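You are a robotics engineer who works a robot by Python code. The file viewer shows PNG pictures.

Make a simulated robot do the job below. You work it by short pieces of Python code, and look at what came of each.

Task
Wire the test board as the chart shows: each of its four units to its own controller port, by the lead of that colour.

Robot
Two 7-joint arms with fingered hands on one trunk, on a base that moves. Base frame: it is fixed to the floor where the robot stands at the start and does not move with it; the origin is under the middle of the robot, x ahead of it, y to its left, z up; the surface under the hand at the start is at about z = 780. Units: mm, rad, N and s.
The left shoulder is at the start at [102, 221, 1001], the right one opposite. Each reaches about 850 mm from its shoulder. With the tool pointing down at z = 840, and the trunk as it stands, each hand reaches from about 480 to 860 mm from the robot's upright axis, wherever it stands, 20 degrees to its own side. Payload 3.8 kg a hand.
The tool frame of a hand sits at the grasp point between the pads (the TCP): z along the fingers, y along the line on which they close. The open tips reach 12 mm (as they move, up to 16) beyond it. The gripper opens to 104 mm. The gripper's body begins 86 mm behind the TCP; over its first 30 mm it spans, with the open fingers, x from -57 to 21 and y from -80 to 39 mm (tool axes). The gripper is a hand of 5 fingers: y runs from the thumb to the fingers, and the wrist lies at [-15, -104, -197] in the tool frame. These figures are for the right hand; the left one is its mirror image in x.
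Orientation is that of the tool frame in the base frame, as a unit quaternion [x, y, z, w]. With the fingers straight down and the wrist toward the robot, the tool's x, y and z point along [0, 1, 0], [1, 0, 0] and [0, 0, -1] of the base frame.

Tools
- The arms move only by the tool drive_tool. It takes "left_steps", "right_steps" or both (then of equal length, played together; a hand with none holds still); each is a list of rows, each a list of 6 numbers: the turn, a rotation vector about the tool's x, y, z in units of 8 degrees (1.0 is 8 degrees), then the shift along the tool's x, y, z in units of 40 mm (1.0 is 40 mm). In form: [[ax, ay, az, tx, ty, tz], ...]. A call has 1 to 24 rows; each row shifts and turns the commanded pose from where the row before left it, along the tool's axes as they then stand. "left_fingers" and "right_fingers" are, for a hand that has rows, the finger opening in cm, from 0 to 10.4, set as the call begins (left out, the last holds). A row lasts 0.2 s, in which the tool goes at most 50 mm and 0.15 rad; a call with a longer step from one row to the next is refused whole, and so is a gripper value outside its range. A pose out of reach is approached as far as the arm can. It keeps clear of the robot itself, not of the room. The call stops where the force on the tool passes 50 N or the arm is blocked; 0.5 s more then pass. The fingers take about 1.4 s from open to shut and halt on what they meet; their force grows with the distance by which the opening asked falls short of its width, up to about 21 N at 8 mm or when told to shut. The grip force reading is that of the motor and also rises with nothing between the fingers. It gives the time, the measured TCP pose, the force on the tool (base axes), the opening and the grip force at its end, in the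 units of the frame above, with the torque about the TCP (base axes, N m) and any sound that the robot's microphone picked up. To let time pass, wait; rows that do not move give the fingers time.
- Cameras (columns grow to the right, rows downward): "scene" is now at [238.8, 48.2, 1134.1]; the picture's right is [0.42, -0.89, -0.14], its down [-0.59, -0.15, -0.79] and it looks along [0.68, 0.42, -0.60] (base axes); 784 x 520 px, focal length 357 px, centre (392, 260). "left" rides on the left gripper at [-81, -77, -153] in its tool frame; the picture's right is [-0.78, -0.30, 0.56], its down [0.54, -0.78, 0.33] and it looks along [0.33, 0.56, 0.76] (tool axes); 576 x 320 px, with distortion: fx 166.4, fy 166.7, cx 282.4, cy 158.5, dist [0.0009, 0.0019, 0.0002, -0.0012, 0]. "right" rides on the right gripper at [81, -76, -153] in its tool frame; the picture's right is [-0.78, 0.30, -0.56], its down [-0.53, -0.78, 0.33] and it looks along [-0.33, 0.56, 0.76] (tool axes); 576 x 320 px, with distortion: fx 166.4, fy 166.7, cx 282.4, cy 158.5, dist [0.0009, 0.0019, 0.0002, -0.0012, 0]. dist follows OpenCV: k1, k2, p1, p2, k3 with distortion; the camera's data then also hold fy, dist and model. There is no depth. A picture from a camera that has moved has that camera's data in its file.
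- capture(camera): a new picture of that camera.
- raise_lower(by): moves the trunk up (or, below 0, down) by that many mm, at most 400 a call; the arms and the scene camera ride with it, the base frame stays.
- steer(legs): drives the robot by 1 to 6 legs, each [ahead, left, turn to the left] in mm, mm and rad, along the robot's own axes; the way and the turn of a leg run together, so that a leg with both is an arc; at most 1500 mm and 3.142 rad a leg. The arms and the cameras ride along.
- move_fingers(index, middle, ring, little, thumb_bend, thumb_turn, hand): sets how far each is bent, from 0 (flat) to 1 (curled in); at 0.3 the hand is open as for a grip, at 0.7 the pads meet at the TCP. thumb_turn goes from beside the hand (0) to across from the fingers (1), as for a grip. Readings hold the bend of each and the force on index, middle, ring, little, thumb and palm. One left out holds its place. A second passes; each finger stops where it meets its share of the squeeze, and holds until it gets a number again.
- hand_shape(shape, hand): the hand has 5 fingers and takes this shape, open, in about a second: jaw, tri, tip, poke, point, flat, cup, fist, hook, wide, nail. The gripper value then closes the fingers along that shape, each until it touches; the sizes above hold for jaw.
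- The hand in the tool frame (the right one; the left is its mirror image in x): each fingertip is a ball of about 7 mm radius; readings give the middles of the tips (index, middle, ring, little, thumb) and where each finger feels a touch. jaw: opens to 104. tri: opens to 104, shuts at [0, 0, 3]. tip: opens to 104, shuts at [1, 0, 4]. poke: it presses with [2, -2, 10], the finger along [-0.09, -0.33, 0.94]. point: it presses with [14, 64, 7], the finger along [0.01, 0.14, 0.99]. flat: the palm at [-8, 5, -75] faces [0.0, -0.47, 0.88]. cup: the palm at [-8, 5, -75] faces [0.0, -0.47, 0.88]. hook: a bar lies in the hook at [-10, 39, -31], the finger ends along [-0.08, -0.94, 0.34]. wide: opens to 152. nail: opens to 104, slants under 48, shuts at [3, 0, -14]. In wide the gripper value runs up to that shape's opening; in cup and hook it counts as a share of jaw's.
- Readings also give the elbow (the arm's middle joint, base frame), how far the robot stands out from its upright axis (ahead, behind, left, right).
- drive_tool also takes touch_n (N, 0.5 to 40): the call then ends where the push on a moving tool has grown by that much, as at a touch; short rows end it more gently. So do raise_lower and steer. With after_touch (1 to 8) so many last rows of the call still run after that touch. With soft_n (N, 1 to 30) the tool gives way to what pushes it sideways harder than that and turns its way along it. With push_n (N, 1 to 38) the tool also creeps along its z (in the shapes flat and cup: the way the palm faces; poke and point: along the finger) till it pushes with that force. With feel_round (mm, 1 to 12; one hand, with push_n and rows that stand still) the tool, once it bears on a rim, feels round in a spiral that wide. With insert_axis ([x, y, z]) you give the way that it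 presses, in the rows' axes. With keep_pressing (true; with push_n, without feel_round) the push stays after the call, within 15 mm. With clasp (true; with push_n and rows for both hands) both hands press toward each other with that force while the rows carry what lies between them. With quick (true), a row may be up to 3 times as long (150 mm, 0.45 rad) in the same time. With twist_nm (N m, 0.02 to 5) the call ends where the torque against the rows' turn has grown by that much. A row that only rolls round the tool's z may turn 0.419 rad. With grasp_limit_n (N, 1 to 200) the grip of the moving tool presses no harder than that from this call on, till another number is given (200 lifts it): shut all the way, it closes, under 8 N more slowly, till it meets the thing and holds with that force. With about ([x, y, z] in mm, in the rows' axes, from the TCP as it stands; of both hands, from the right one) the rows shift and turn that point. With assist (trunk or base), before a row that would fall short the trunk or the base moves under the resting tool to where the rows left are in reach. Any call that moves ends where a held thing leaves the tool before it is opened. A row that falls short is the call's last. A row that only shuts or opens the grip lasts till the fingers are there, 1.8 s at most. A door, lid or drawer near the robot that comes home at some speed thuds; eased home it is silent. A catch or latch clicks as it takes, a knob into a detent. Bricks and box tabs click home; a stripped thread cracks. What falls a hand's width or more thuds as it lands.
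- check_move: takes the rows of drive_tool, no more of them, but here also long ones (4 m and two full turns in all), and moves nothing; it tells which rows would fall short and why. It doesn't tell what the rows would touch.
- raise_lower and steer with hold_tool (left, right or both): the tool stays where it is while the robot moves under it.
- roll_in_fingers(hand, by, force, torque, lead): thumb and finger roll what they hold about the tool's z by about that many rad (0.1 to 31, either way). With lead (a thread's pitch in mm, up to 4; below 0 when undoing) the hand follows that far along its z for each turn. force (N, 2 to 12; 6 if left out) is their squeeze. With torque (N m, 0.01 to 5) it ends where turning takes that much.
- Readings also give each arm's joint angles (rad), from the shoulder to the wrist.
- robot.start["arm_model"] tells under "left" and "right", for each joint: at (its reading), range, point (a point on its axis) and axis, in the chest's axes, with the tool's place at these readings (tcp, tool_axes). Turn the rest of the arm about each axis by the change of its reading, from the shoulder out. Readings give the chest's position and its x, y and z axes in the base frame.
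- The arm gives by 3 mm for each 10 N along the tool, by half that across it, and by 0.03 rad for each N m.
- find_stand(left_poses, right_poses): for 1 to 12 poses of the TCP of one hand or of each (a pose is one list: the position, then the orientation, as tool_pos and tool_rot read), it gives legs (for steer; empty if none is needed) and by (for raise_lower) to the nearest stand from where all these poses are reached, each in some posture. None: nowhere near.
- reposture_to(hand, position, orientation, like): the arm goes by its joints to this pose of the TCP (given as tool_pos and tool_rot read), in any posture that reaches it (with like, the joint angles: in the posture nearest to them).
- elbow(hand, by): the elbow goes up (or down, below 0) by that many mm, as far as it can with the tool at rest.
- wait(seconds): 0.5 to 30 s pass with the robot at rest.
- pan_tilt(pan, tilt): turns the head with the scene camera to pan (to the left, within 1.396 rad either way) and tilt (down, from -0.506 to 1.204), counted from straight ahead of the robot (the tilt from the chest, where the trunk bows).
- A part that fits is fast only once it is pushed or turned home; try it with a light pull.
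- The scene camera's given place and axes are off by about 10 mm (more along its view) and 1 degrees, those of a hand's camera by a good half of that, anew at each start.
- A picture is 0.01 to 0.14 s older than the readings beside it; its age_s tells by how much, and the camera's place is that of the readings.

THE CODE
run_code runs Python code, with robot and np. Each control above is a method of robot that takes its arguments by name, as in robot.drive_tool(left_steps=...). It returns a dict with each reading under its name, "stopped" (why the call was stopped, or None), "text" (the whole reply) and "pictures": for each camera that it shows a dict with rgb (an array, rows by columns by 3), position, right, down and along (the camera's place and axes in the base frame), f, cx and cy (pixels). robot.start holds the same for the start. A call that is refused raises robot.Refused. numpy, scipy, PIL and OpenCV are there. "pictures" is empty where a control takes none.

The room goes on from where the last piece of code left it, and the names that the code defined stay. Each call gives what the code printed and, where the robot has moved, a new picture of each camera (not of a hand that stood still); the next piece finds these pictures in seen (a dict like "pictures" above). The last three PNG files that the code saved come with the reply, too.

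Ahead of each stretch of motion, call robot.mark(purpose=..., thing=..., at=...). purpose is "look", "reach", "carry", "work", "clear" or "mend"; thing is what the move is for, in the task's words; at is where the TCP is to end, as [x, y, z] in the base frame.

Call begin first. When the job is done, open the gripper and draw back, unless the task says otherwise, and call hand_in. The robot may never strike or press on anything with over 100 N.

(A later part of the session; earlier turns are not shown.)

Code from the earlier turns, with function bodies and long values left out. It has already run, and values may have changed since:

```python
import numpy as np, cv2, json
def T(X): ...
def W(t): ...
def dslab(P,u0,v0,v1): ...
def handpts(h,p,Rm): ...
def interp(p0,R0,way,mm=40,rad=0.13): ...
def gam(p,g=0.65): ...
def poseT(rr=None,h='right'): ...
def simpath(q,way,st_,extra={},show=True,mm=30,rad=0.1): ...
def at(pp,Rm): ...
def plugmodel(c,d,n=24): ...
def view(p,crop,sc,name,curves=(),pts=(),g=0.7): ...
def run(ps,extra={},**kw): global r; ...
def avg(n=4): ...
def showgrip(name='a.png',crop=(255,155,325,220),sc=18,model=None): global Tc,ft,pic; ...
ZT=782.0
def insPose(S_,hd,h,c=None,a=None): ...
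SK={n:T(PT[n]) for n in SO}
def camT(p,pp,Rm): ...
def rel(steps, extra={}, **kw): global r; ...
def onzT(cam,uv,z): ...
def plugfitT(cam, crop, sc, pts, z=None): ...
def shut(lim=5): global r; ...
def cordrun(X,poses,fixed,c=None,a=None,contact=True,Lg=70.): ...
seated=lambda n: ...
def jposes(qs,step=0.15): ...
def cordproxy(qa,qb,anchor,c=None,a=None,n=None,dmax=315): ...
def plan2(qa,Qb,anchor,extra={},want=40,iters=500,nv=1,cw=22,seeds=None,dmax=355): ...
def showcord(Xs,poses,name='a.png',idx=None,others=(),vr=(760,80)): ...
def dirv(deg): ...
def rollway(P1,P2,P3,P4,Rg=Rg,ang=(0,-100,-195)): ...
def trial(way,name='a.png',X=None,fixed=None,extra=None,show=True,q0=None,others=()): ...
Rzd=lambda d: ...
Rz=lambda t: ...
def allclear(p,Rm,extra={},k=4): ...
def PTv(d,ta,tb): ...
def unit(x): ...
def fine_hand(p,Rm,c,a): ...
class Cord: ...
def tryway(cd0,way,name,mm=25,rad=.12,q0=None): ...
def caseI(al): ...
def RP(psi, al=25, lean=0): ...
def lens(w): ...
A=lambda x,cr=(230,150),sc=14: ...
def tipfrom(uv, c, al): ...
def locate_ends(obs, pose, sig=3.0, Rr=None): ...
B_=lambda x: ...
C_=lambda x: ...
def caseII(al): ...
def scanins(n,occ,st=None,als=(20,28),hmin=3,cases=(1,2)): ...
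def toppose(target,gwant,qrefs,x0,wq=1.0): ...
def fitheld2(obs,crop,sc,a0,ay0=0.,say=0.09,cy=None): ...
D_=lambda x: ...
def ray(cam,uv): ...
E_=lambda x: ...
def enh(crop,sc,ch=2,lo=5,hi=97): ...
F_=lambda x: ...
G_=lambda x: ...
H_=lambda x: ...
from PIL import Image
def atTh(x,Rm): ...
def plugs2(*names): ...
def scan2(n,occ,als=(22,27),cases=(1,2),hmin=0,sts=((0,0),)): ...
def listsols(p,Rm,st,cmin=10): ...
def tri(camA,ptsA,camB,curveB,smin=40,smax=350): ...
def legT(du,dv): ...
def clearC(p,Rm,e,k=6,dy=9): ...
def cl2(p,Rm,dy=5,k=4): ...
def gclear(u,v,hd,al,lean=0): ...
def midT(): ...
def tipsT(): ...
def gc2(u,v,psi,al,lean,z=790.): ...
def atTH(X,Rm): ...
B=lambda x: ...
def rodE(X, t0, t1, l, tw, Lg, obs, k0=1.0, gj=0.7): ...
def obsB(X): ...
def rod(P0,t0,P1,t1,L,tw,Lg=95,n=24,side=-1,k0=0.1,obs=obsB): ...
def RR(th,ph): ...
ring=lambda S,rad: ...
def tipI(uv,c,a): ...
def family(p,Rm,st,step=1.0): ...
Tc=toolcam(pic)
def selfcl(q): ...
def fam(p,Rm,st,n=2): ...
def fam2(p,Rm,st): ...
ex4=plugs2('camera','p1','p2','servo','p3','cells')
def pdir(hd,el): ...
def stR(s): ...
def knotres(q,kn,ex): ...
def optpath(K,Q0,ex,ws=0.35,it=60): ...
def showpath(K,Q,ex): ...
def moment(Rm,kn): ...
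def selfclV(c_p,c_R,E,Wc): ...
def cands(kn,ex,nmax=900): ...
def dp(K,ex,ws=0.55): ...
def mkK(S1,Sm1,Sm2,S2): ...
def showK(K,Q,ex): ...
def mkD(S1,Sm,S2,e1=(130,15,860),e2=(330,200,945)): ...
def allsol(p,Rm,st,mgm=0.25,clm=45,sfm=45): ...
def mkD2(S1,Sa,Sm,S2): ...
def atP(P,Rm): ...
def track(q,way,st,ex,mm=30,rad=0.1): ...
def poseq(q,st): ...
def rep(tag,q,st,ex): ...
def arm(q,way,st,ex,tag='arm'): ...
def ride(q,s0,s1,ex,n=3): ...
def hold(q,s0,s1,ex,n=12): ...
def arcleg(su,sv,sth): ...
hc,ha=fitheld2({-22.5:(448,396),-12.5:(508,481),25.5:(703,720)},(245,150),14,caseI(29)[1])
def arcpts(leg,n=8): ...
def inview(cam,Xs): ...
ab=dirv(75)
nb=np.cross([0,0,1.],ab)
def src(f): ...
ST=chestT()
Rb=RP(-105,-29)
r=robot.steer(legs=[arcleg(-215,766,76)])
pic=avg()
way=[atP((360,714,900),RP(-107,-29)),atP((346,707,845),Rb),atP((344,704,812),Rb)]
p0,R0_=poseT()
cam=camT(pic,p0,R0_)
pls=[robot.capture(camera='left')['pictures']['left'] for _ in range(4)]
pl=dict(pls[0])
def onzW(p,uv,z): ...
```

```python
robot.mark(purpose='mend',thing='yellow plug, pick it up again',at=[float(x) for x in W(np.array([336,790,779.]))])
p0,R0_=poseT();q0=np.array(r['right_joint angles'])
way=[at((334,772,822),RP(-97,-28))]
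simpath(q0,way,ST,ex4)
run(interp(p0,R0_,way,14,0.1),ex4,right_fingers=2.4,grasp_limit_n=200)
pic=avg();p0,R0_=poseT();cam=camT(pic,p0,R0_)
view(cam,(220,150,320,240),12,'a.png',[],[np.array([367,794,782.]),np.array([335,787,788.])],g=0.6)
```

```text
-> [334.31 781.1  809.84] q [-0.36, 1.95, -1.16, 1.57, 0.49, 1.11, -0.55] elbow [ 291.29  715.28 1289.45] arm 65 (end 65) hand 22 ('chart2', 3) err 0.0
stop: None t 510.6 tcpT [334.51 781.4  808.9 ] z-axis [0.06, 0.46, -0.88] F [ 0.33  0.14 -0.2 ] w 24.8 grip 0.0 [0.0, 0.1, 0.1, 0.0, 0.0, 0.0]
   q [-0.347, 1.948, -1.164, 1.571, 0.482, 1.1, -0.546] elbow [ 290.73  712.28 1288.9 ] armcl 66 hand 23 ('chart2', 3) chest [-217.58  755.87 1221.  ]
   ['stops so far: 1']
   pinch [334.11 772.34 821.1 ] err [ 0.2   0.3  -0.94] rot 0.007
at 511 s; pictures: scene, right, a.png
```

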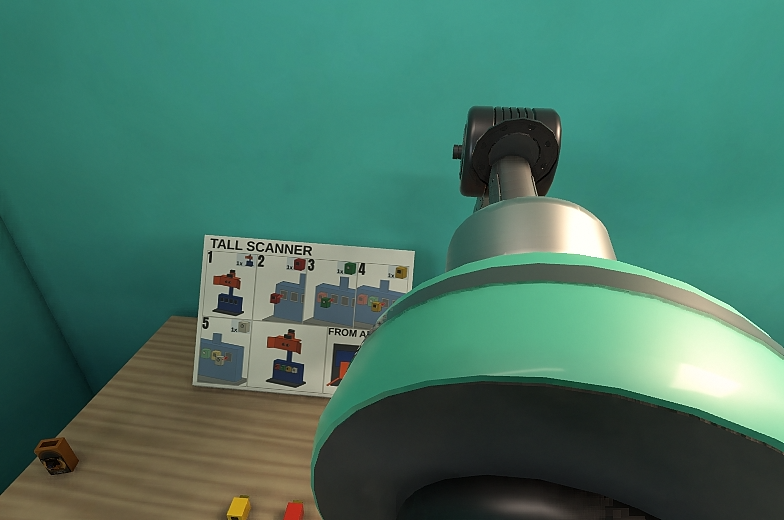

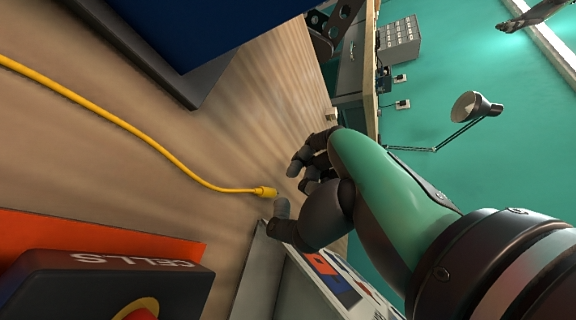

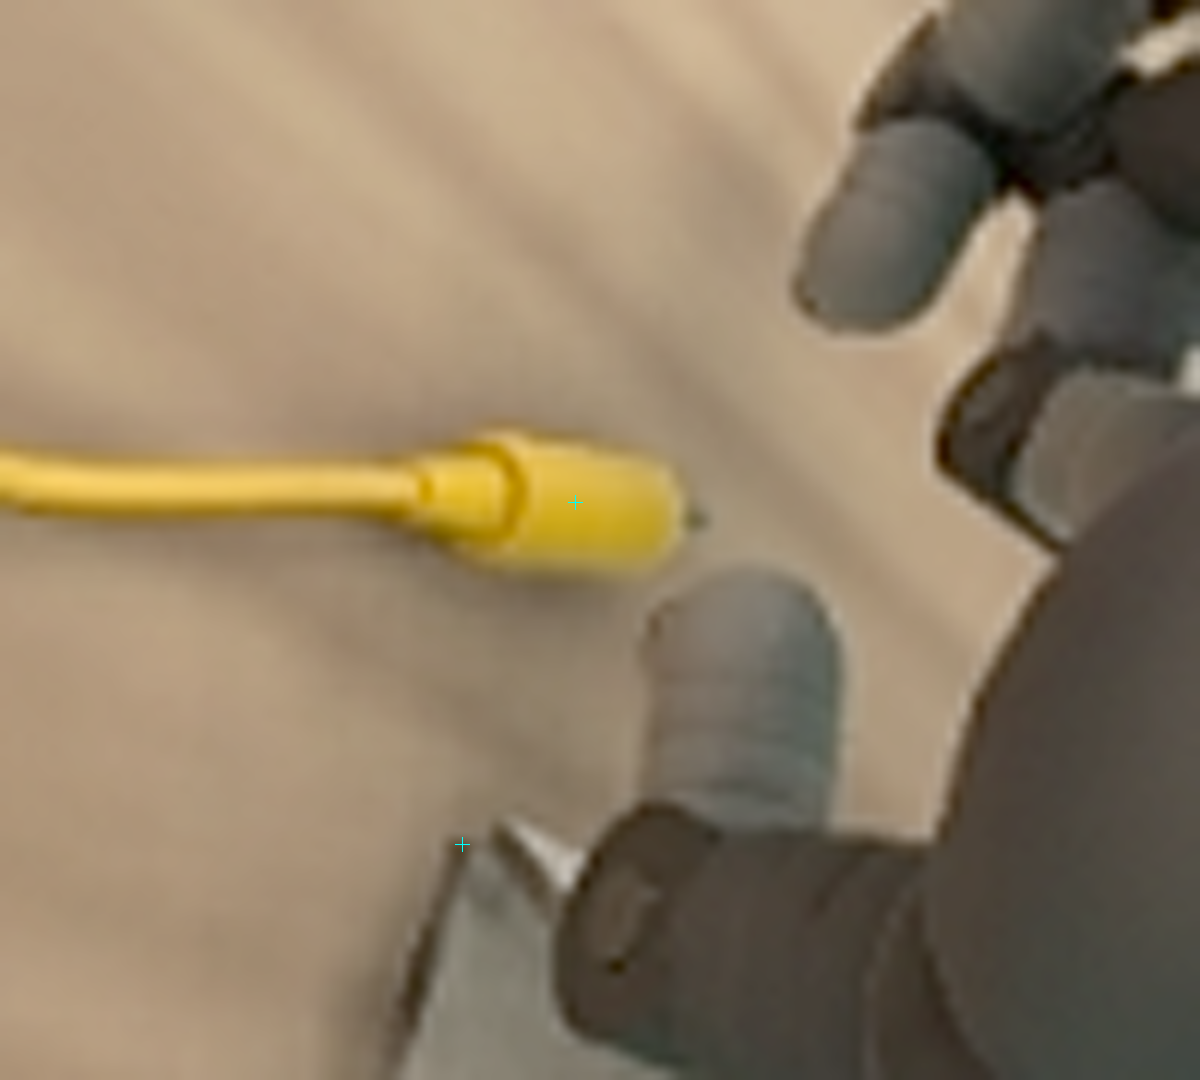

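```python
print(ZT)
cy,dy_=plugfitT(cam,(220,150),12,{-22.5:(420,487),-12.5:(497,497),12.5:(640,513),25.5:(700,518)})
print('heading',np.degrees(np.arctan2(dy_[1],dy_[0])))
for xy,z in [((455,845),782),((465,835),785),((500,820),788),((375,1080),782)]: print(onzT(cam,A(xy,(220,150),12),z))
P,rad=handpts('right',p0,R0_)
def sph(cam,Pc,rd):
    d=unit(Pc-cam['position']);a=unit(np.cross(d,[0,0,1.]));b=np.cross(d,a);tt=np.linspace(0,2*np.pi,40);return Pc+rd*(np.cos(tt)[:,None]*a+np.sin(tt)[:,None]*b)
view(cam,(220,150,320,260),10,'a.png',plugmodel(cy,dy_)+[sph(cam,P[k],rad[k]) for k in (0,1,3,4)],[],g=0.6)
for psi in (-88,-92,-97,-102):
    w=at(np.r_[(cy-3*dy_)[:2],789.5],RP(psi,-28));P,rad=handpts('right',*w)
    print(psi,P[3].round(1),'to corner line %.1f'%(np.hypot(max(0,366-P[3][0]),max(0,793-P[3][1]))-rad[3]),allclear(*w,ex4,4))
```

```text
782.0
plug [335.58 786.23 788.  ] dir [-0.311, 0.95, 0.0] res [ 0.07  0.07 -0.53 -0.12  0.04 -0.07  0.58  0.13]
heading 108.1121998134002
[367.32 792.93 782.  ]
[366.65 790.01 785.  ]
[364.69 790.47 788.  ]
[387.96 792.09 782.  ]
-88 [373.7 783.6 790.1] to corner line 0.9 [(-3.4, 'chart2', 3), (-1.4, 'table', 3), (21.6, 'rl_cells', 17), (28.9, 'pl_cells', 17)]
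-92 [373.6 781.  790.1] to corner line 3.5 [(-1.4, 'table', 3), (-1.0, 'chart2', 3), (28.1, 'rl_cells', 17), (33.8, 'pl_cells', 17)]
-97 [373.3 777.8 790.1] to corner line 6.7 [(-1.4, 'table', 3), (2.1, 'chart2', 3), (35.1, 'rl_cells', 16), (39.1, 'board', 4)]
-102 [372.7 774.6 790.1] to corner line 9.9 [(-1.4, 'table', 3), (5.4, 'chart2', 3), (34.5, 'rl_cells', 16), (37.2, 'board', 4)]
at 511 s; pictures: a.png
```

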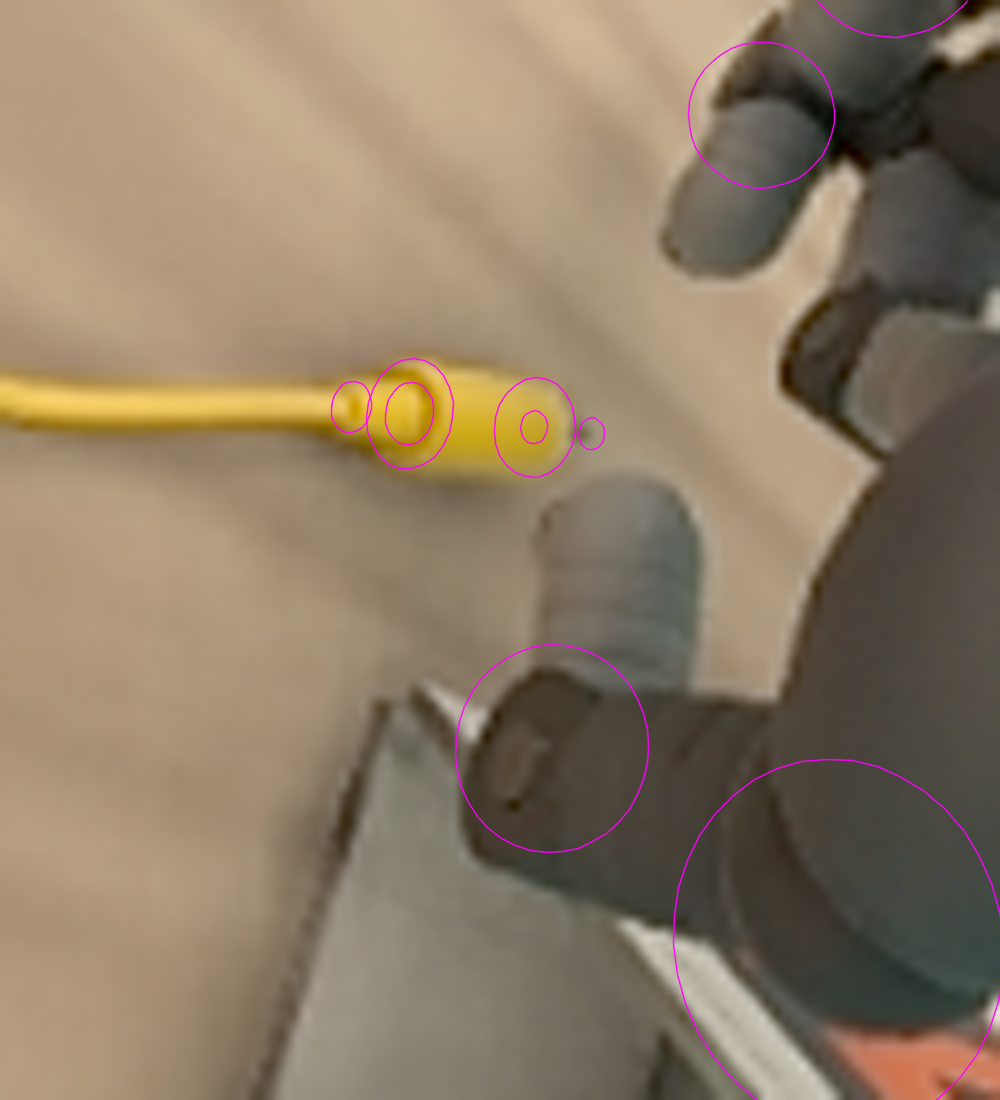

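```python
def setdown2(c,d,back=3.0,zlow=786.,turn=0.):
    global r
    p0,R0_=poseT();ftt=np.array(r['right_fingertips']);pp=p0+R0_@((ftt[0]+ftt[4])/2);g=c-back*d;dxy=(g-pp)*[1,1,0];dz=pp[2]-796.5
    n=max(2,int(np.ceil(dz/5)));st_=[tuple(dxy/2+[0,0,-dz/n])+(0,0,np.radians(turn)/2)]*2+[(0,0,-dz/n)]*(n-2)+[(0,0,-1.)]*int(796.5-zlow)
    print('shift',dxy,dz);rel(st_,touch_n=2.5)
setdown2(cy,dy_,3.0,786.,-2.5);tipsT()
pic=avg();p0,R0_=poseT();cam=camT(pic,p0,R0_)
view(cam,(235,150,325,250),11,'a.png',plugmodel(cy,dy_),[],g=0.55)
```

```text
shift [ 2.58 10.91 -0.  ] 23.970348831395768
stop: stopped in row 15 (right hand): the force on the tool changed by as much as was asked; the commanded pose now lies on the row's line, as far along as the tool got t 514.5 tcpT [336.45 791.42 777.7 ] z-axis [0.08, 0.46, -0.89] F [-0.73 -0.06  1.5 ] w 24.9 grip 0.0 [1.6, 0.0, 0.0, 0.0, 0.0, 0.0]
   q [-0.356, 1.836, -1.094, 1.494, 0.445, 1.047, -0.482] elbow [ 298.05  703.83 1261.4 ] armcl 53 hand -3 ('table', 3) chest [-217.93  755.63 1221.  ]
   ['stops so far: 1', "stopped in row 15 (right hand): the force on the tool changed by as much as was asked; the commanded pose now lies on the row's line, as far along as the tool got"]
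   moved [  1.94  10.01 -31.2 ] tip z 787.2 touch [[6.2, 15.4, -6.8], None, None, None, None]
   index [316.23 785.87 789.74] thumb [354.2  779.5  789.72] touch [[319.8, 785.5, 780.8], None, None, None, None]
at 514 s; pictures: scene, right, a.png
```

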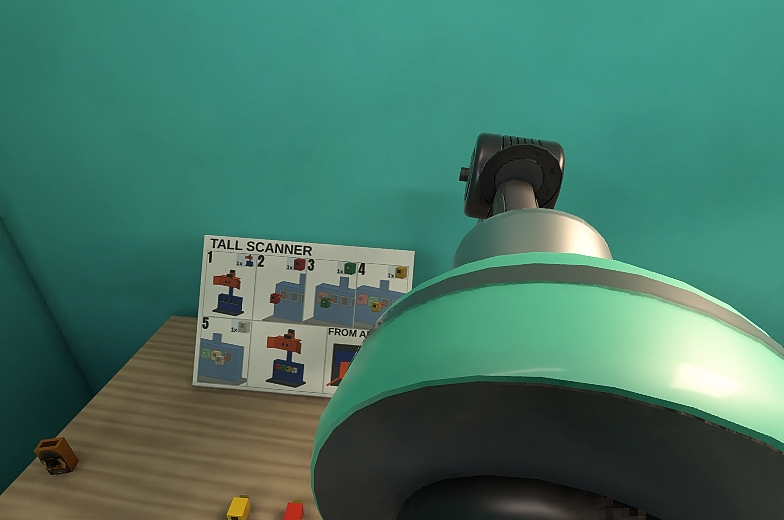

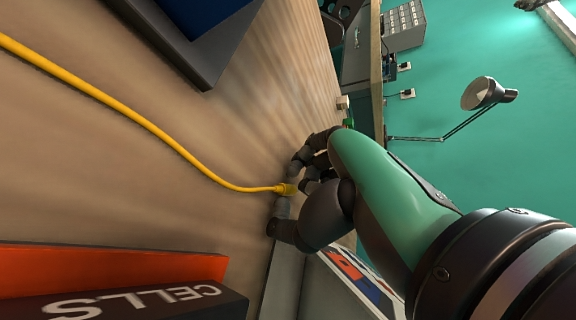

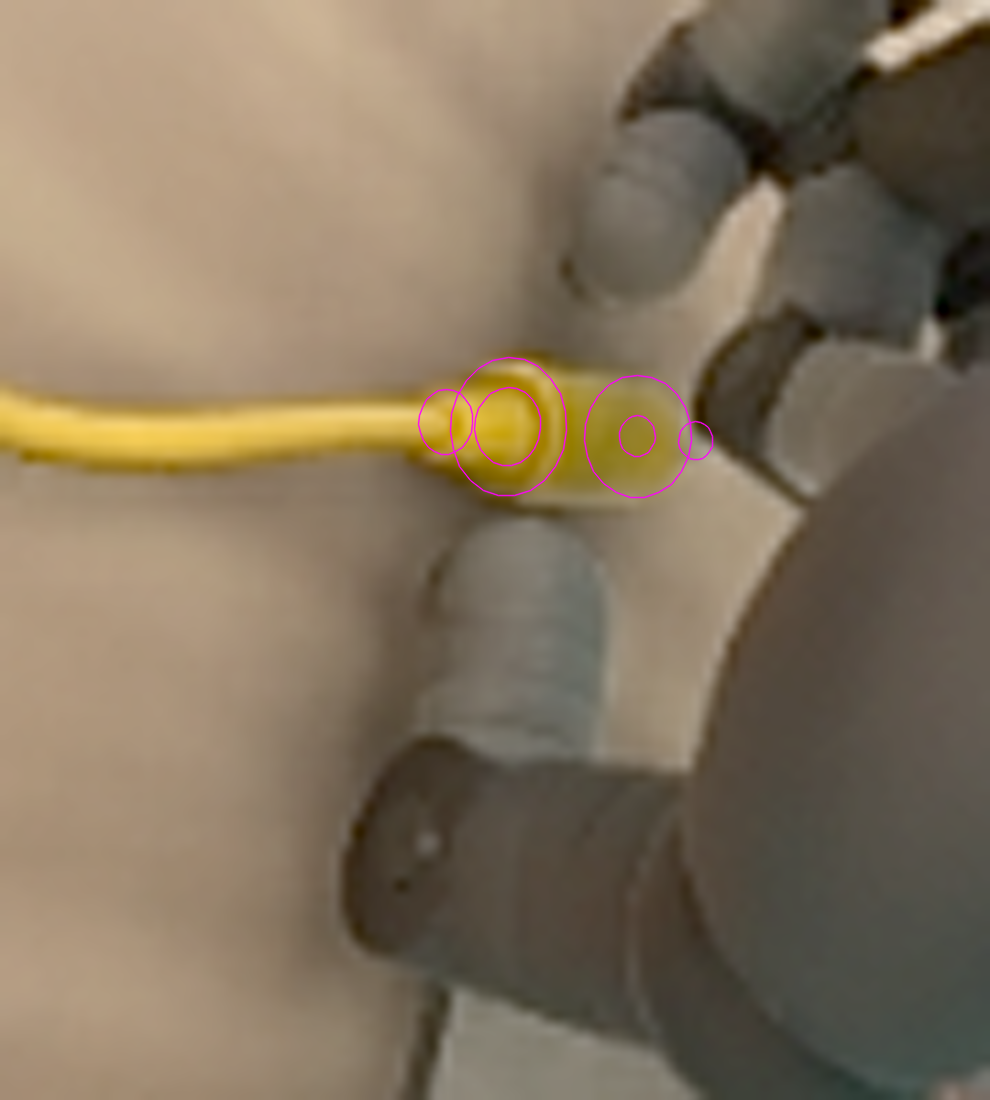

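```python
shut();tipsT()
showgrip('a.png',(255,155,325,220),16,model=caseI(28))
```

```text
stop: None t 517.0 tcpT [336.69 791.57 777.7 ] z-axis [0.08, 0.46, -0.89] F [-1.69  0.23  2.9 ] w 7.6 grip 4.6 [6.9, 0.1, 0.0, 0.1, 4.2, 0.1]
   q [-0.356, 1.836, -1.093, 1.491, 0.443, 1.049, -0.482] elbow [ 298.05  703.83 1261.4 ] armcl 52 hand -1 ('table', 3) chest [-217.11  756.19 1222.2 ]
   ['stops so far: 1']
   index [325.23 783.3  788.66] thumb [347.87 780.44 790.55] touch [[330.5, 784.3, 784.9], None, None, None, [341.3, 781.1, 789.0]]
tips [  3.8   9.9 -14.4] [  2.1 -12.9 -15.6] dist 22.9 {'right_touch': [[3.9, 4.9, -10.2], None, None, None, [3.2, -6.3, -14.4]]}
at 517 s; pictures: scene, right, a.png
```

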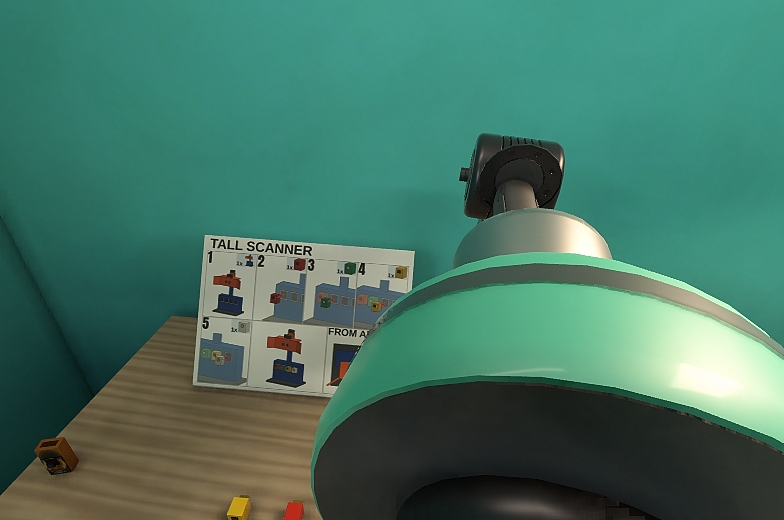

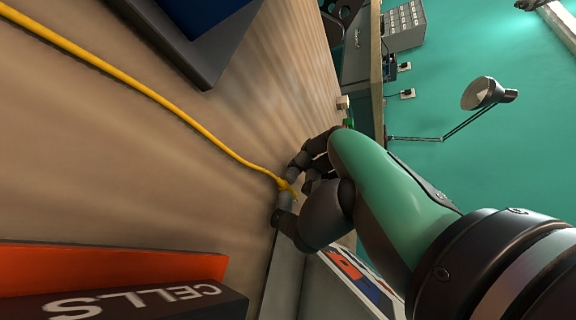

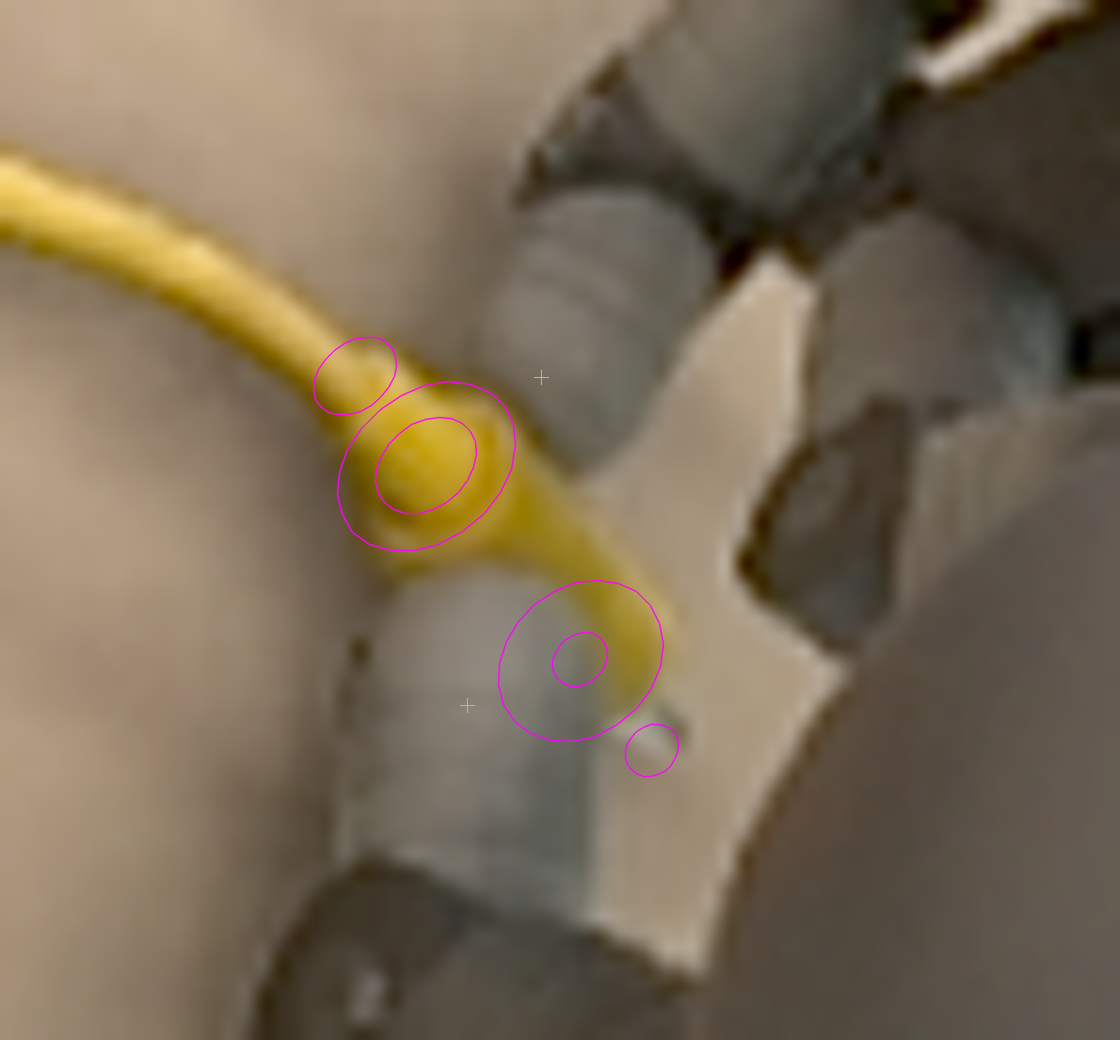

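```python
hc,ha=fitheld2({-22.5:(350,372),-12.5:(432,470),25.5:(662,730)},(255,155),16,caseI(28)[1])
c1,a1=hc.copy(),ha.copy();print(ab,nb)
q0=np.array(r['right_joint angles']);p0,R0_=poseT()
wayA=[(p0+[0,-1,6],R0_),(p0+[0,-4,18],R0_),atP((344,755,835),RP(-103,-29)),atP((358,720,872),RR(6,-10)),atP((376,690,900),RR(20,-24))]
wayB=[atP((400,655,925),RR(47,-50)),atP((420,620,925),RR(72,-70)),insPose(SK['sonar'],158,58)]
simpath(q0,wayA+wayB+[insPose(SK['sonar'],158,26),insPose(SK['sonar'],158,0),insPose(SK['sonar'],158,-13)],ST,ex4)
for w in wayA+wayB: print((w[1]@ha).round(2),w[1][:,1].round(2),allclear(*w,ex4,3))
print(len(interp(p0,R0_,wayA,18,0.09)),len(interp(*wayA[-1],wayB,18,0.1)))
```

```text
centre [ -0.63  -0.5  -10.58] axis [-0.892, 0.025, 0.451] alpha 26.8 tip [-23.38   0.15   0.92] cost 3.1
[0.26 0.97 0.  ] [-0.97  0.26  0.  ]
   -> [336.69 790.57 783.7 ] q [-0.35, 1.86, -1.11, 1.51, 0.46, 1.05, -0.49] elbow [ 294.5   705.14 1267.13] arm 55 (end 55) hand 5 ('table', 3) err 0.0
   -> [336.69 787.57 795.7 ] q [-0.35, 1.9, -1.14, 1.54, 0.49, 1.07, -0.51] elbow [ 292.94  709.23 1278.14] arm 60 (end 60) hand 13 ('chart2', 3) err 0.0
   -> [344.55 759.57 825.44] q [-0.32, 1.97, -1.29, 1.58, 0.61, 1.17, -0.6] elbow [ 288.35  711.91 1298.28] arm 80 (end 97) hand 28 ('chart2', 3) err 0.0
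   -> [360.05 723.13 862.07] q [-0.31, 2.17, -1.39, 1.74, 0.67, 1.05, -0.66] elbow [ 270.78  733.77 1348.19] arm 100 (end 104) hand 34 ('rl_cells', 3) err 0.0
   -> [379.64 690.31 890.04] q [-0.43, 2.38, -1.33, 1.89, 0.63, 0.8, -0.59] elbow [ 246.06  782.41 1384.68] arm 108 (end 109) hand 34 ('rl_cells', 3) err 0.0
   -> [406.34 651.59 917.21] q [-0.5, 2.54, -1.13, 2.06, -0.44, 0.36, 0.39] elbow [ 221.95  823.21 1401.56] arm 109 (end 110) hand 35 ('scanbody', 1) err 0.0
   -> [427.96 615.65 919.5 ] q [-0.85, 2.53, -0.91, 2.07, -1.43, 0.48, 1.27] elbow [ 233.94  880.17 1342.69] arm 104 (end 104) hand 41 ('wingB', 1) err 0.0
   -> [438.34 601.22 899.91] q [-1.12, 2.45, -0.7, 1.99, -1.71, 0.76, 1.46] elbow [ 251.9   891.68 1277.33] arm 88 (end 88) hand 27 ('scanor', 12) err 0.0
   -> [438.34 601.22 867.91] q [-1.12, 2.28, -0.59, 1.91, -1.78, 0.92, 1.44] elbow [ 275.01  852.38 1262.27] arm 86 (end 86) hand 22 ('scanbody', 14) err 0.0
   -> [438.34 601.22 841.91] q [-1.12, 2.11, -0.48, 1.83, -1.88, 1.06, 1.41] elbow [ 290.78  810.8  1245.99] arm 74 (end 74) hand 10 ('rl_cells', 4) err 0.0
   -> [438.34 601.22 828.91] q [-1.12, 2.0, -0.41, 1.79, -1.94, 1.15, 1.38] elbow [ 296.69  785.13 1235.74] arm 70 (end 70) hand 5 ('board', 9) err 0.0
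[0.14 0.99 0.02] [-0.99  0.17 -0.  ] [(5.0, 'table', 3), (6.9, 'chart2', 3), (38.2, 'board', 4)]
[0.14 0.99 0.02] [-0.99  0.17 -0.  ] [(12.6, 'chart2', 3), (17.0, 'table', 3), (40.3, 'board', 4)]
[0.2  0.98 0.04] [-0.97  0.22  0.  ] [(33.9, 'board', 3), (41.3, 'rl_cells', 4), (42.8, 'wingB', 17)]
[ 0.23  0.97 -0.07] [-0.96  0.24 -0.17] [(34.1, 'rl_cells', 3), (41.2, 'pl_cells', 3), (55.0, 'scanbody', 2)]
[ 0.21  0.92 -0.32] [-0.92  0.1  -0.38] [(36.9, 'scanbody', 1), (50.9, 'rl_cells', 3), (59.5, 'scanor', 1)]
[ 0.13  0.67 -0.73] [-0.77 -0.37 -0.52] [(40.9, 'scanor', 1), (51.4, 'scanbody', 1), (61.9, 'wingB', 1)]
[ 0.03  0.3  -0.95] [-0.56 -0.77 -0.29] [(41.8, 'scanor', 12), (42.6, 'wingB', 1), (47.4, 'scanbody', 12)]
[-0.  0. -1.] [-0.39 -0.92 -0.03] [(27.4, 'scanor', 12), (30.3, 'scanbody', 12), (39.7, 'wingB', 12)]
12 17
at 517 s; pictures: none, as the robot has not moved
```

```python
robot.mark(purpose='carry',thing='yellow plug to SONAR',at=[float(x) for x in W(insPose(SK['sonar'],158,26)[0])])
p0,R0_=poseT()
ps=[(p0+[0,-0.5,5],R0_),(p0+[0,-2,11],R0_)]+interp(p0+[0,-2,11],R0_,[(p0+[0,-5,19],R0_)]+wayA[2:],14,0.07)
print(len(ps));run(ps,ex4,right_fingers=0,grasp_limit_n=8)
showgrip('a.png',(255,155,325,220),16,model=(hc,ha))
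Image.fromarray(cv2.resize(gam(pic,0.7),None,fx=2.5,fy=2.5,interpolation=cv2.INTER_CUBIC)).save('b.png')
```

```text
15
stop: None t 520.6 tcpT [379.66 689.21 888.7 ] z-axis [0.39, 0.09, -0.92] F [-0.22  0.45 -0.2 ] w 7.1 grip 3.8 [2.2, 0.0, 0.1, 0.1, 2.3, 0.0]
   q [-0.436, 2.379, -1.332, 1.892, 0.635, 0.799, -0.6] elbow [ 250.45  784.99 1383.5 ] armcl 109 hand 34 ('scanbody', 1) chest [-215.99  755.15 1221.1 ]
   ['stops so far: 1']
   pinch [374.4  685.54 902.48] err [ 0.02 -1.11 -1.34] rot 0.003
tips [  3.6   8.5 -14. ] [  3.2 -13.4 -15.2] dist 21.9 {'right_touch': [[2.7, 4.1, -10.8], None, None, None, [3.7, -6.3, -13.2]]}
at 521 s; pictures: scene, right, a.png, b.png
```

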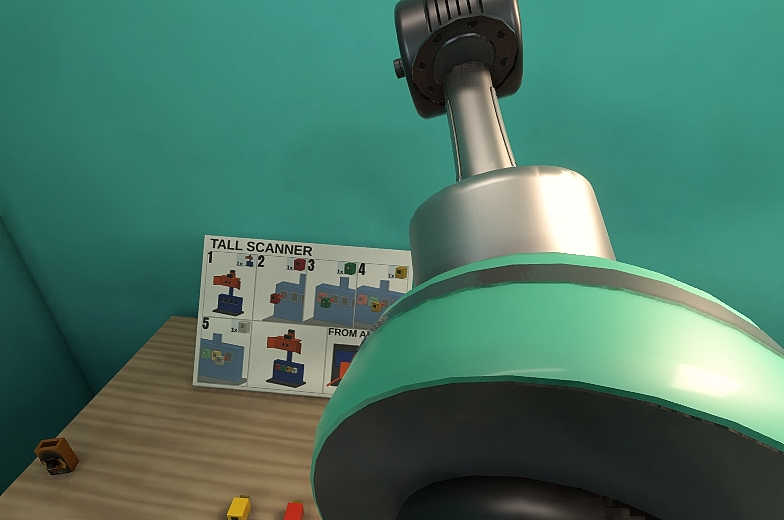

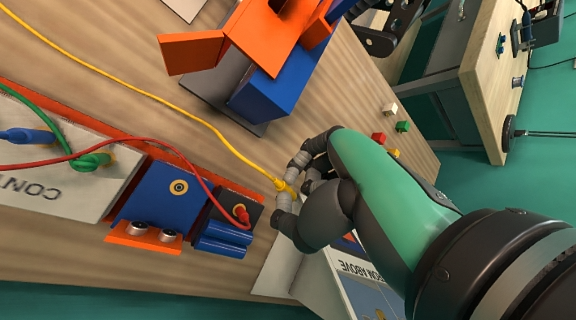

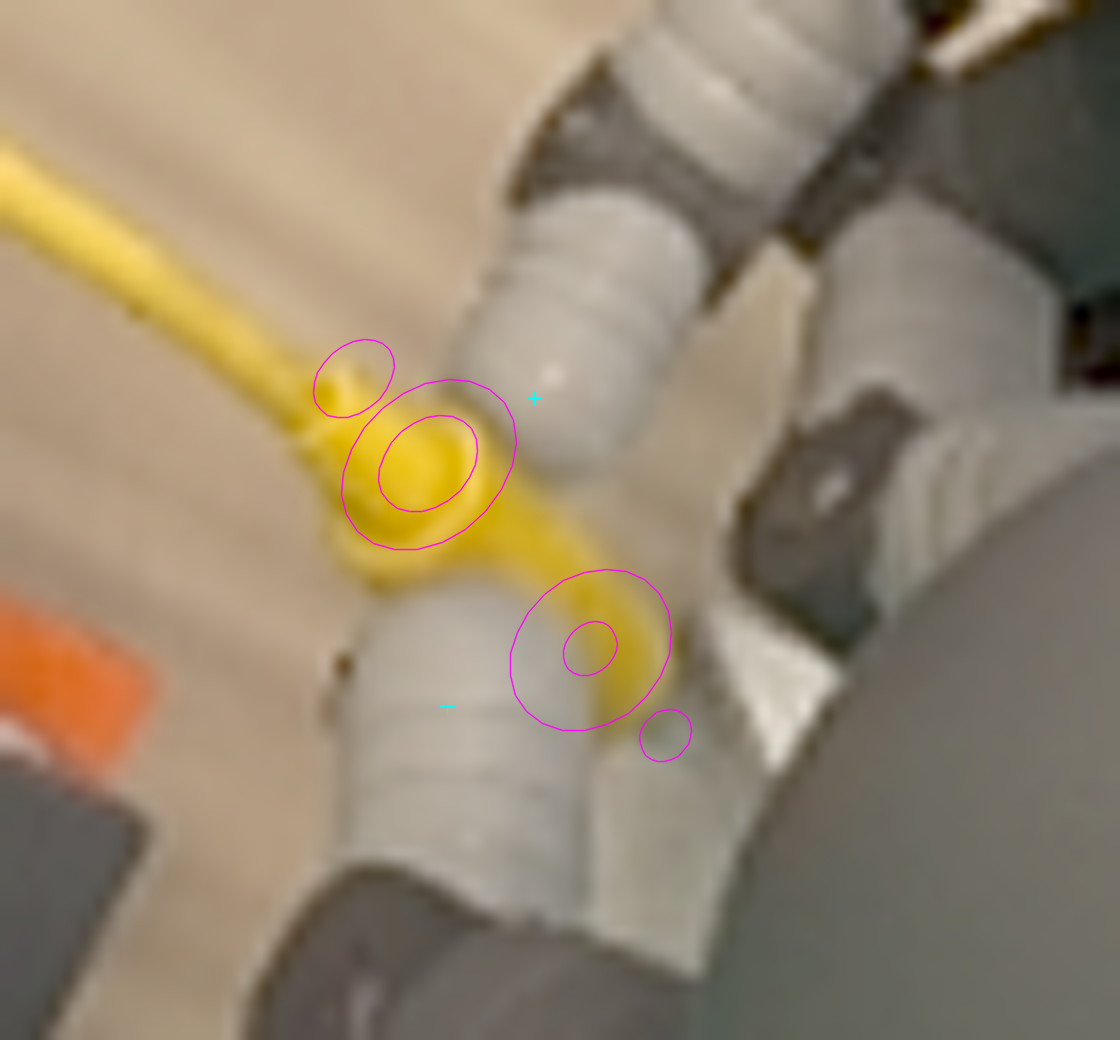

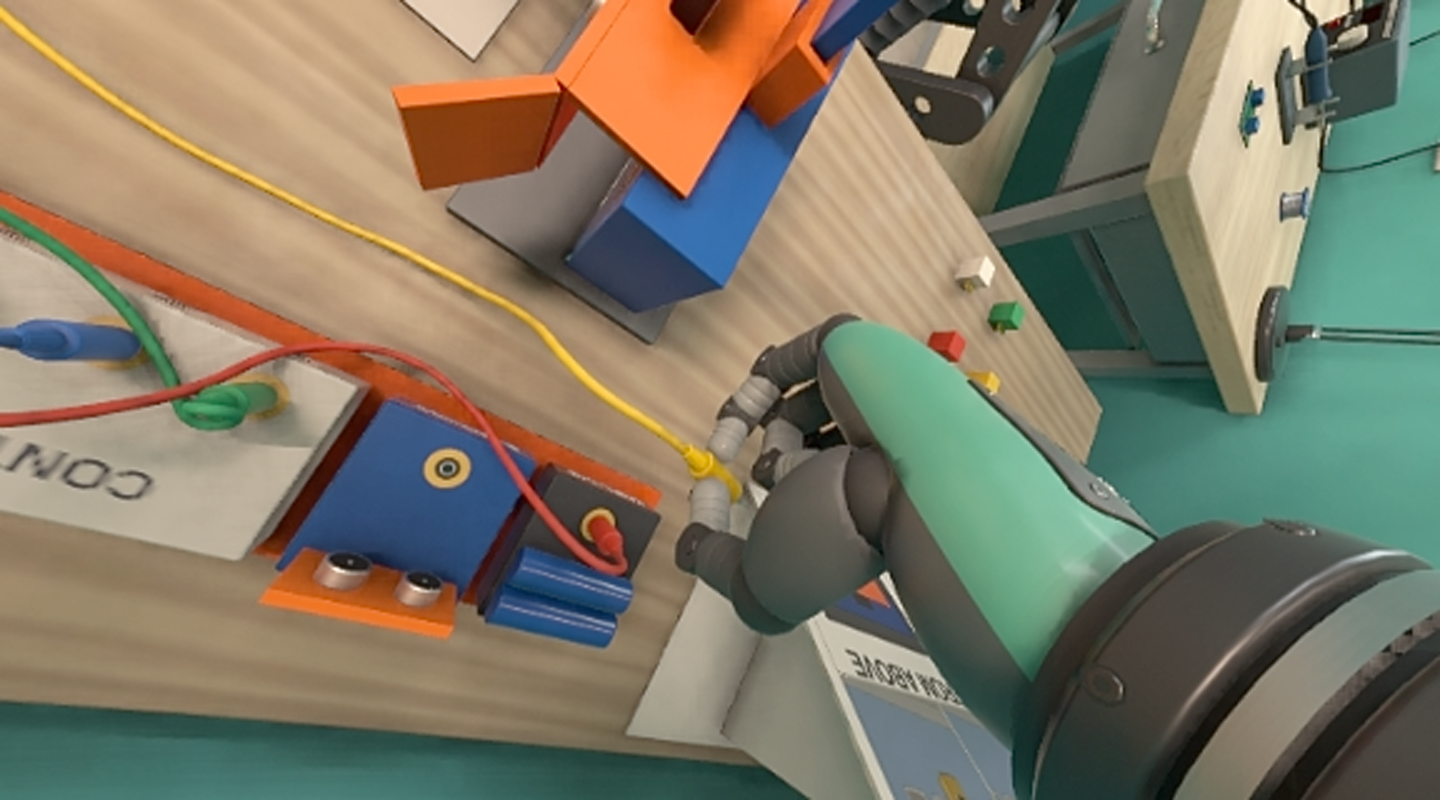

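```python
p0,R0_=poseT()
ch,ah=caseI(24);ch=hc.copy()
wayB=[atP((398,655,922),RR(46,-52)),atP((418,620,920),RR(72,-71)),insPose(SK['sonar'],158,52,ch,ah)]
ps=interp(p0,R0_,wayB,15,0.085);print(len(ps))
run(ps,ex4)
showgrip('a.png',(255,155,325,220),16,model=(hc,ha))
Image.fromarray(cv2.resize(gam(pic,0.7),None,fx=2.5,fy=2.5,interpolation=cv2.INTER_CUBIC)).save('b.png')
```

```text
20
stop: None t 525.1 tcpT [437.87 602.32 892.8 ] z-axis [0.85, -0.34, -0.41] F [ 0.06  0.29 -0.3 ] w 6.0 grip 4.2 [2.7, 0.0, 0.1, 0.0, 2.6, 0.1]
   q [-0.998, 2.265, -0.651, 1.965, -1.833, 1.018, 1.445] elbow [ 279.54  840.87 1283.5 ] armcl 87 hand 26 ('scanbody', 12) chest [-217.15  755.99 1220.5 ]
   ['stops so far: 1']
   pinch [426.34 607.8  901.05] err [-0.66  1.15 -1.6 ] rot 0.004
tips [  3.6   8.5 -14. ] [  1.4 -13.4 -14.7] dist 22.0 {'right_touch': [[2.8, 4.4, -10.9], None, None, None, [2.3, -7.5, -11.7]]}
at 525 s; pictures: scene, right, a.png, b.png
```

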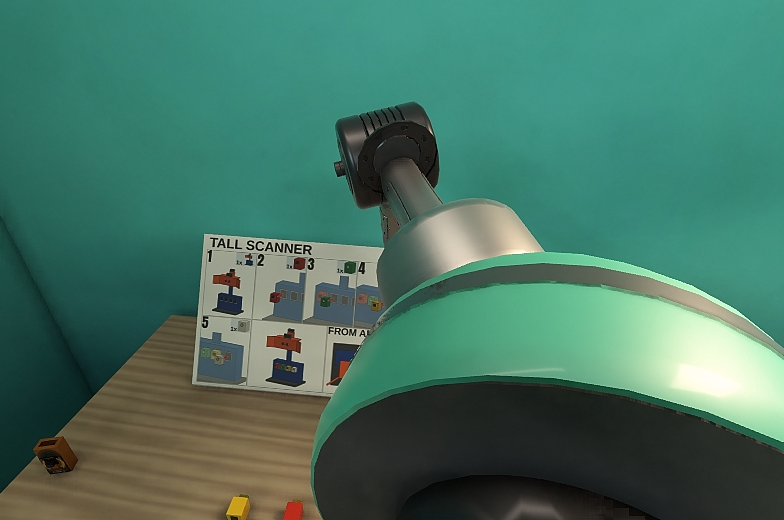

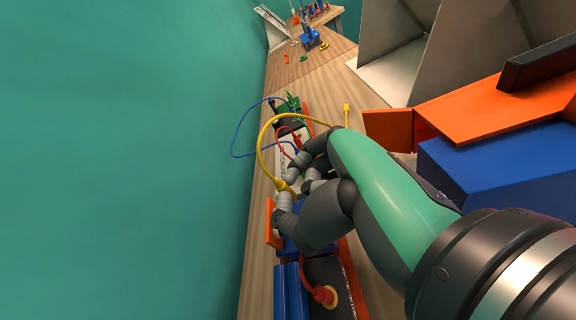

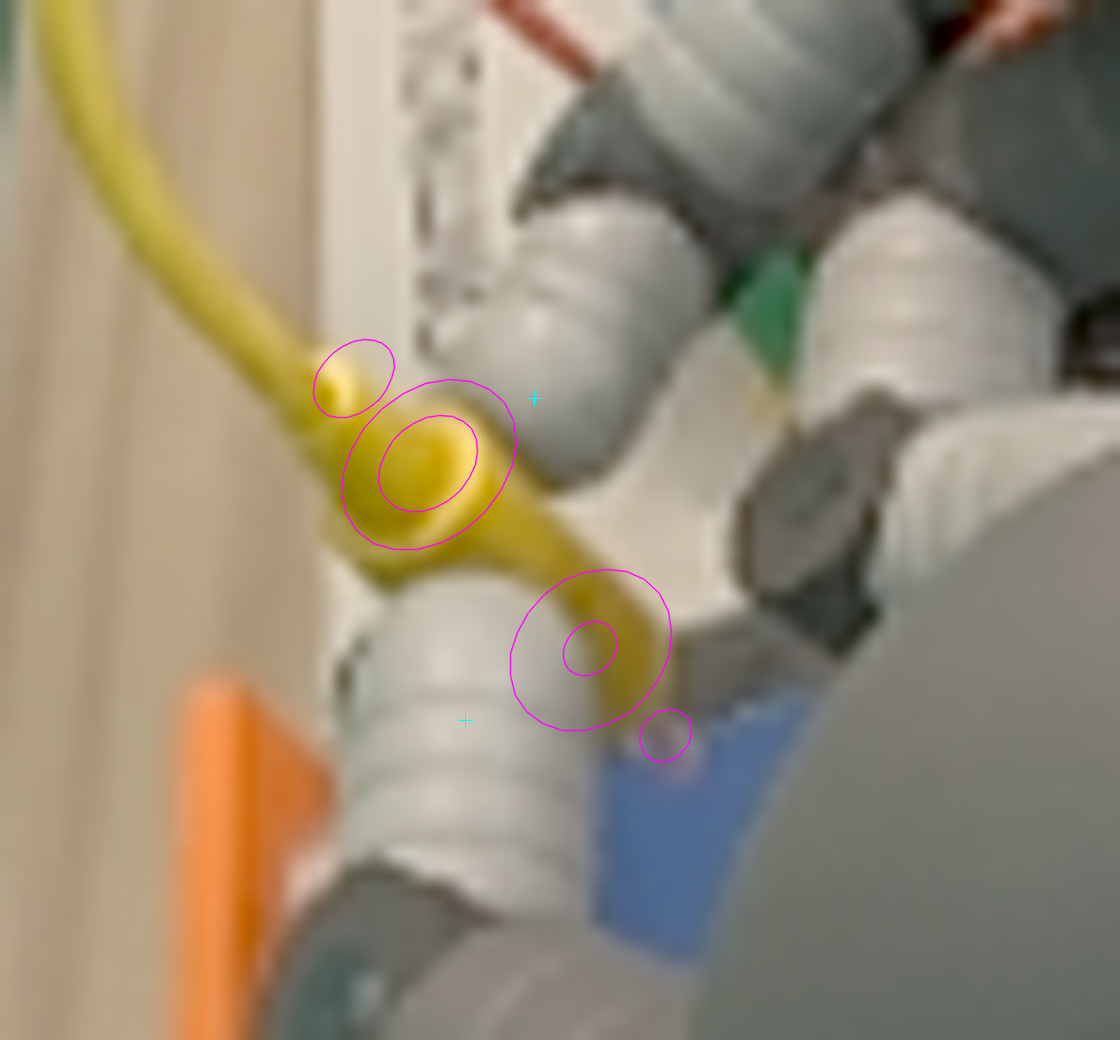

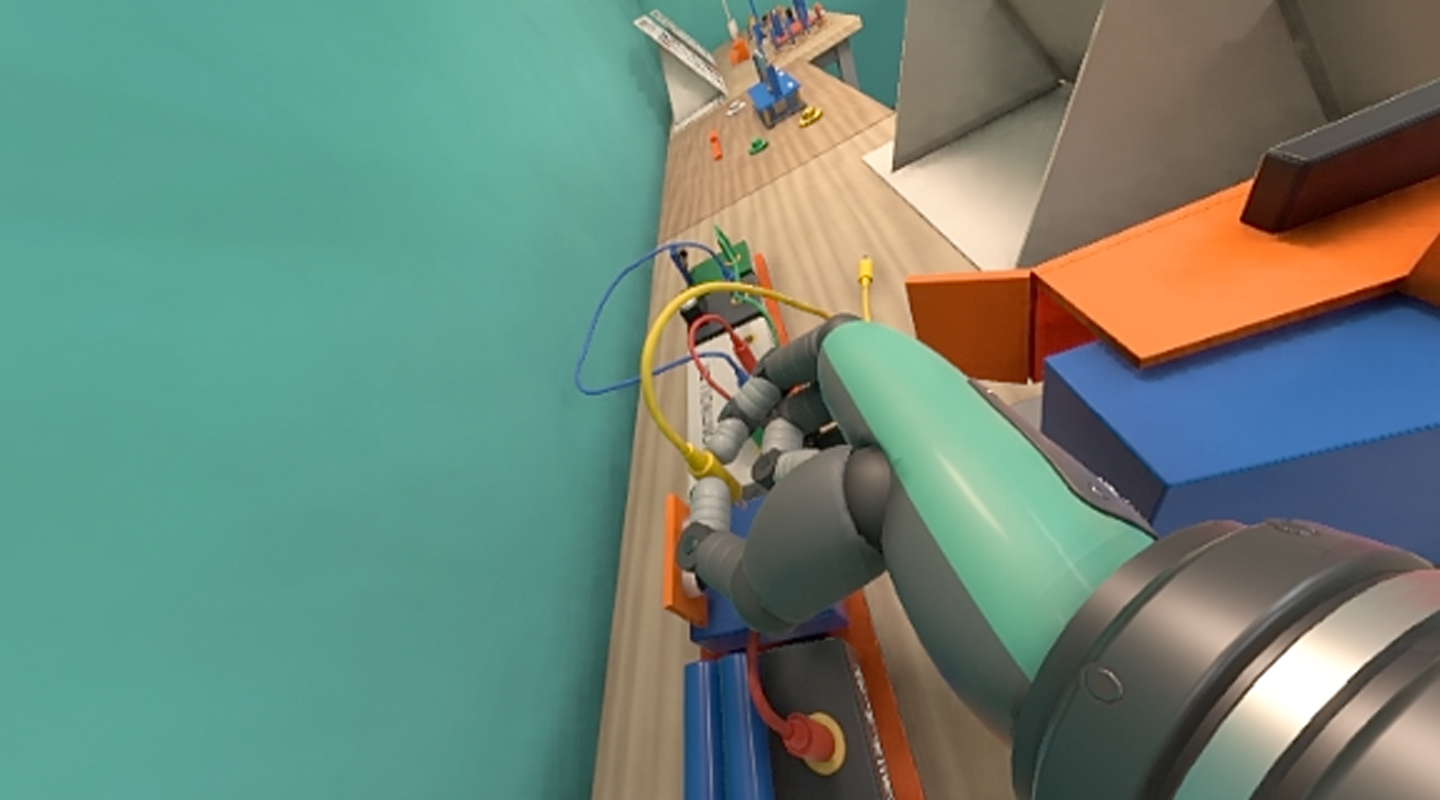

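```python
hc,ha=fitheld2({-22.5:(322,405),-12.5:(418,488),25.5:(678,760)},(255,155),16,caseI(24)[1])
p0,R0_=poseT();cam=camT(pic,p0,R0_)
print('pin dir',R0_@ha,'tip',p0+R0_@(hc+25.5*ha))
view(cam,(290,270,360,320),16,'a.png',[ring(SK['cells'],9.5),ring(SK['cells']+[0,0,0.5],6),ring(SK['cells']+[0,0,25.5],6)],[SK['cells']])
view(cam,(270,85,370,185),11,'b.png',[ring(SK[n],9.5) for n in ('p4','p3','p2','p1')],[SK['p4']])
view(Tc,(255,155,325,220),16,'c.png',plugmodel(hc,ha),[],g=0.55)
print(onzT(cam,np.array([866,270])/2.5,788),onzT(cam,np.array([866,315])/2.5,784))
```

```text
centre [-1.46 -1.77 -9.61] axis [-0.922, 0.019, 0.387] alpha 22.8 tip [-24.97  -1.3    0.26] cost 2.1
pin dir [-0.03 -0.01 -1.  ] tip [429.08 607.27 869.92]
[315.72 352.9  788.  ] [333.51 408.98 784.  ]
at 525 s; pictures: a.png, b.png, c.png
```

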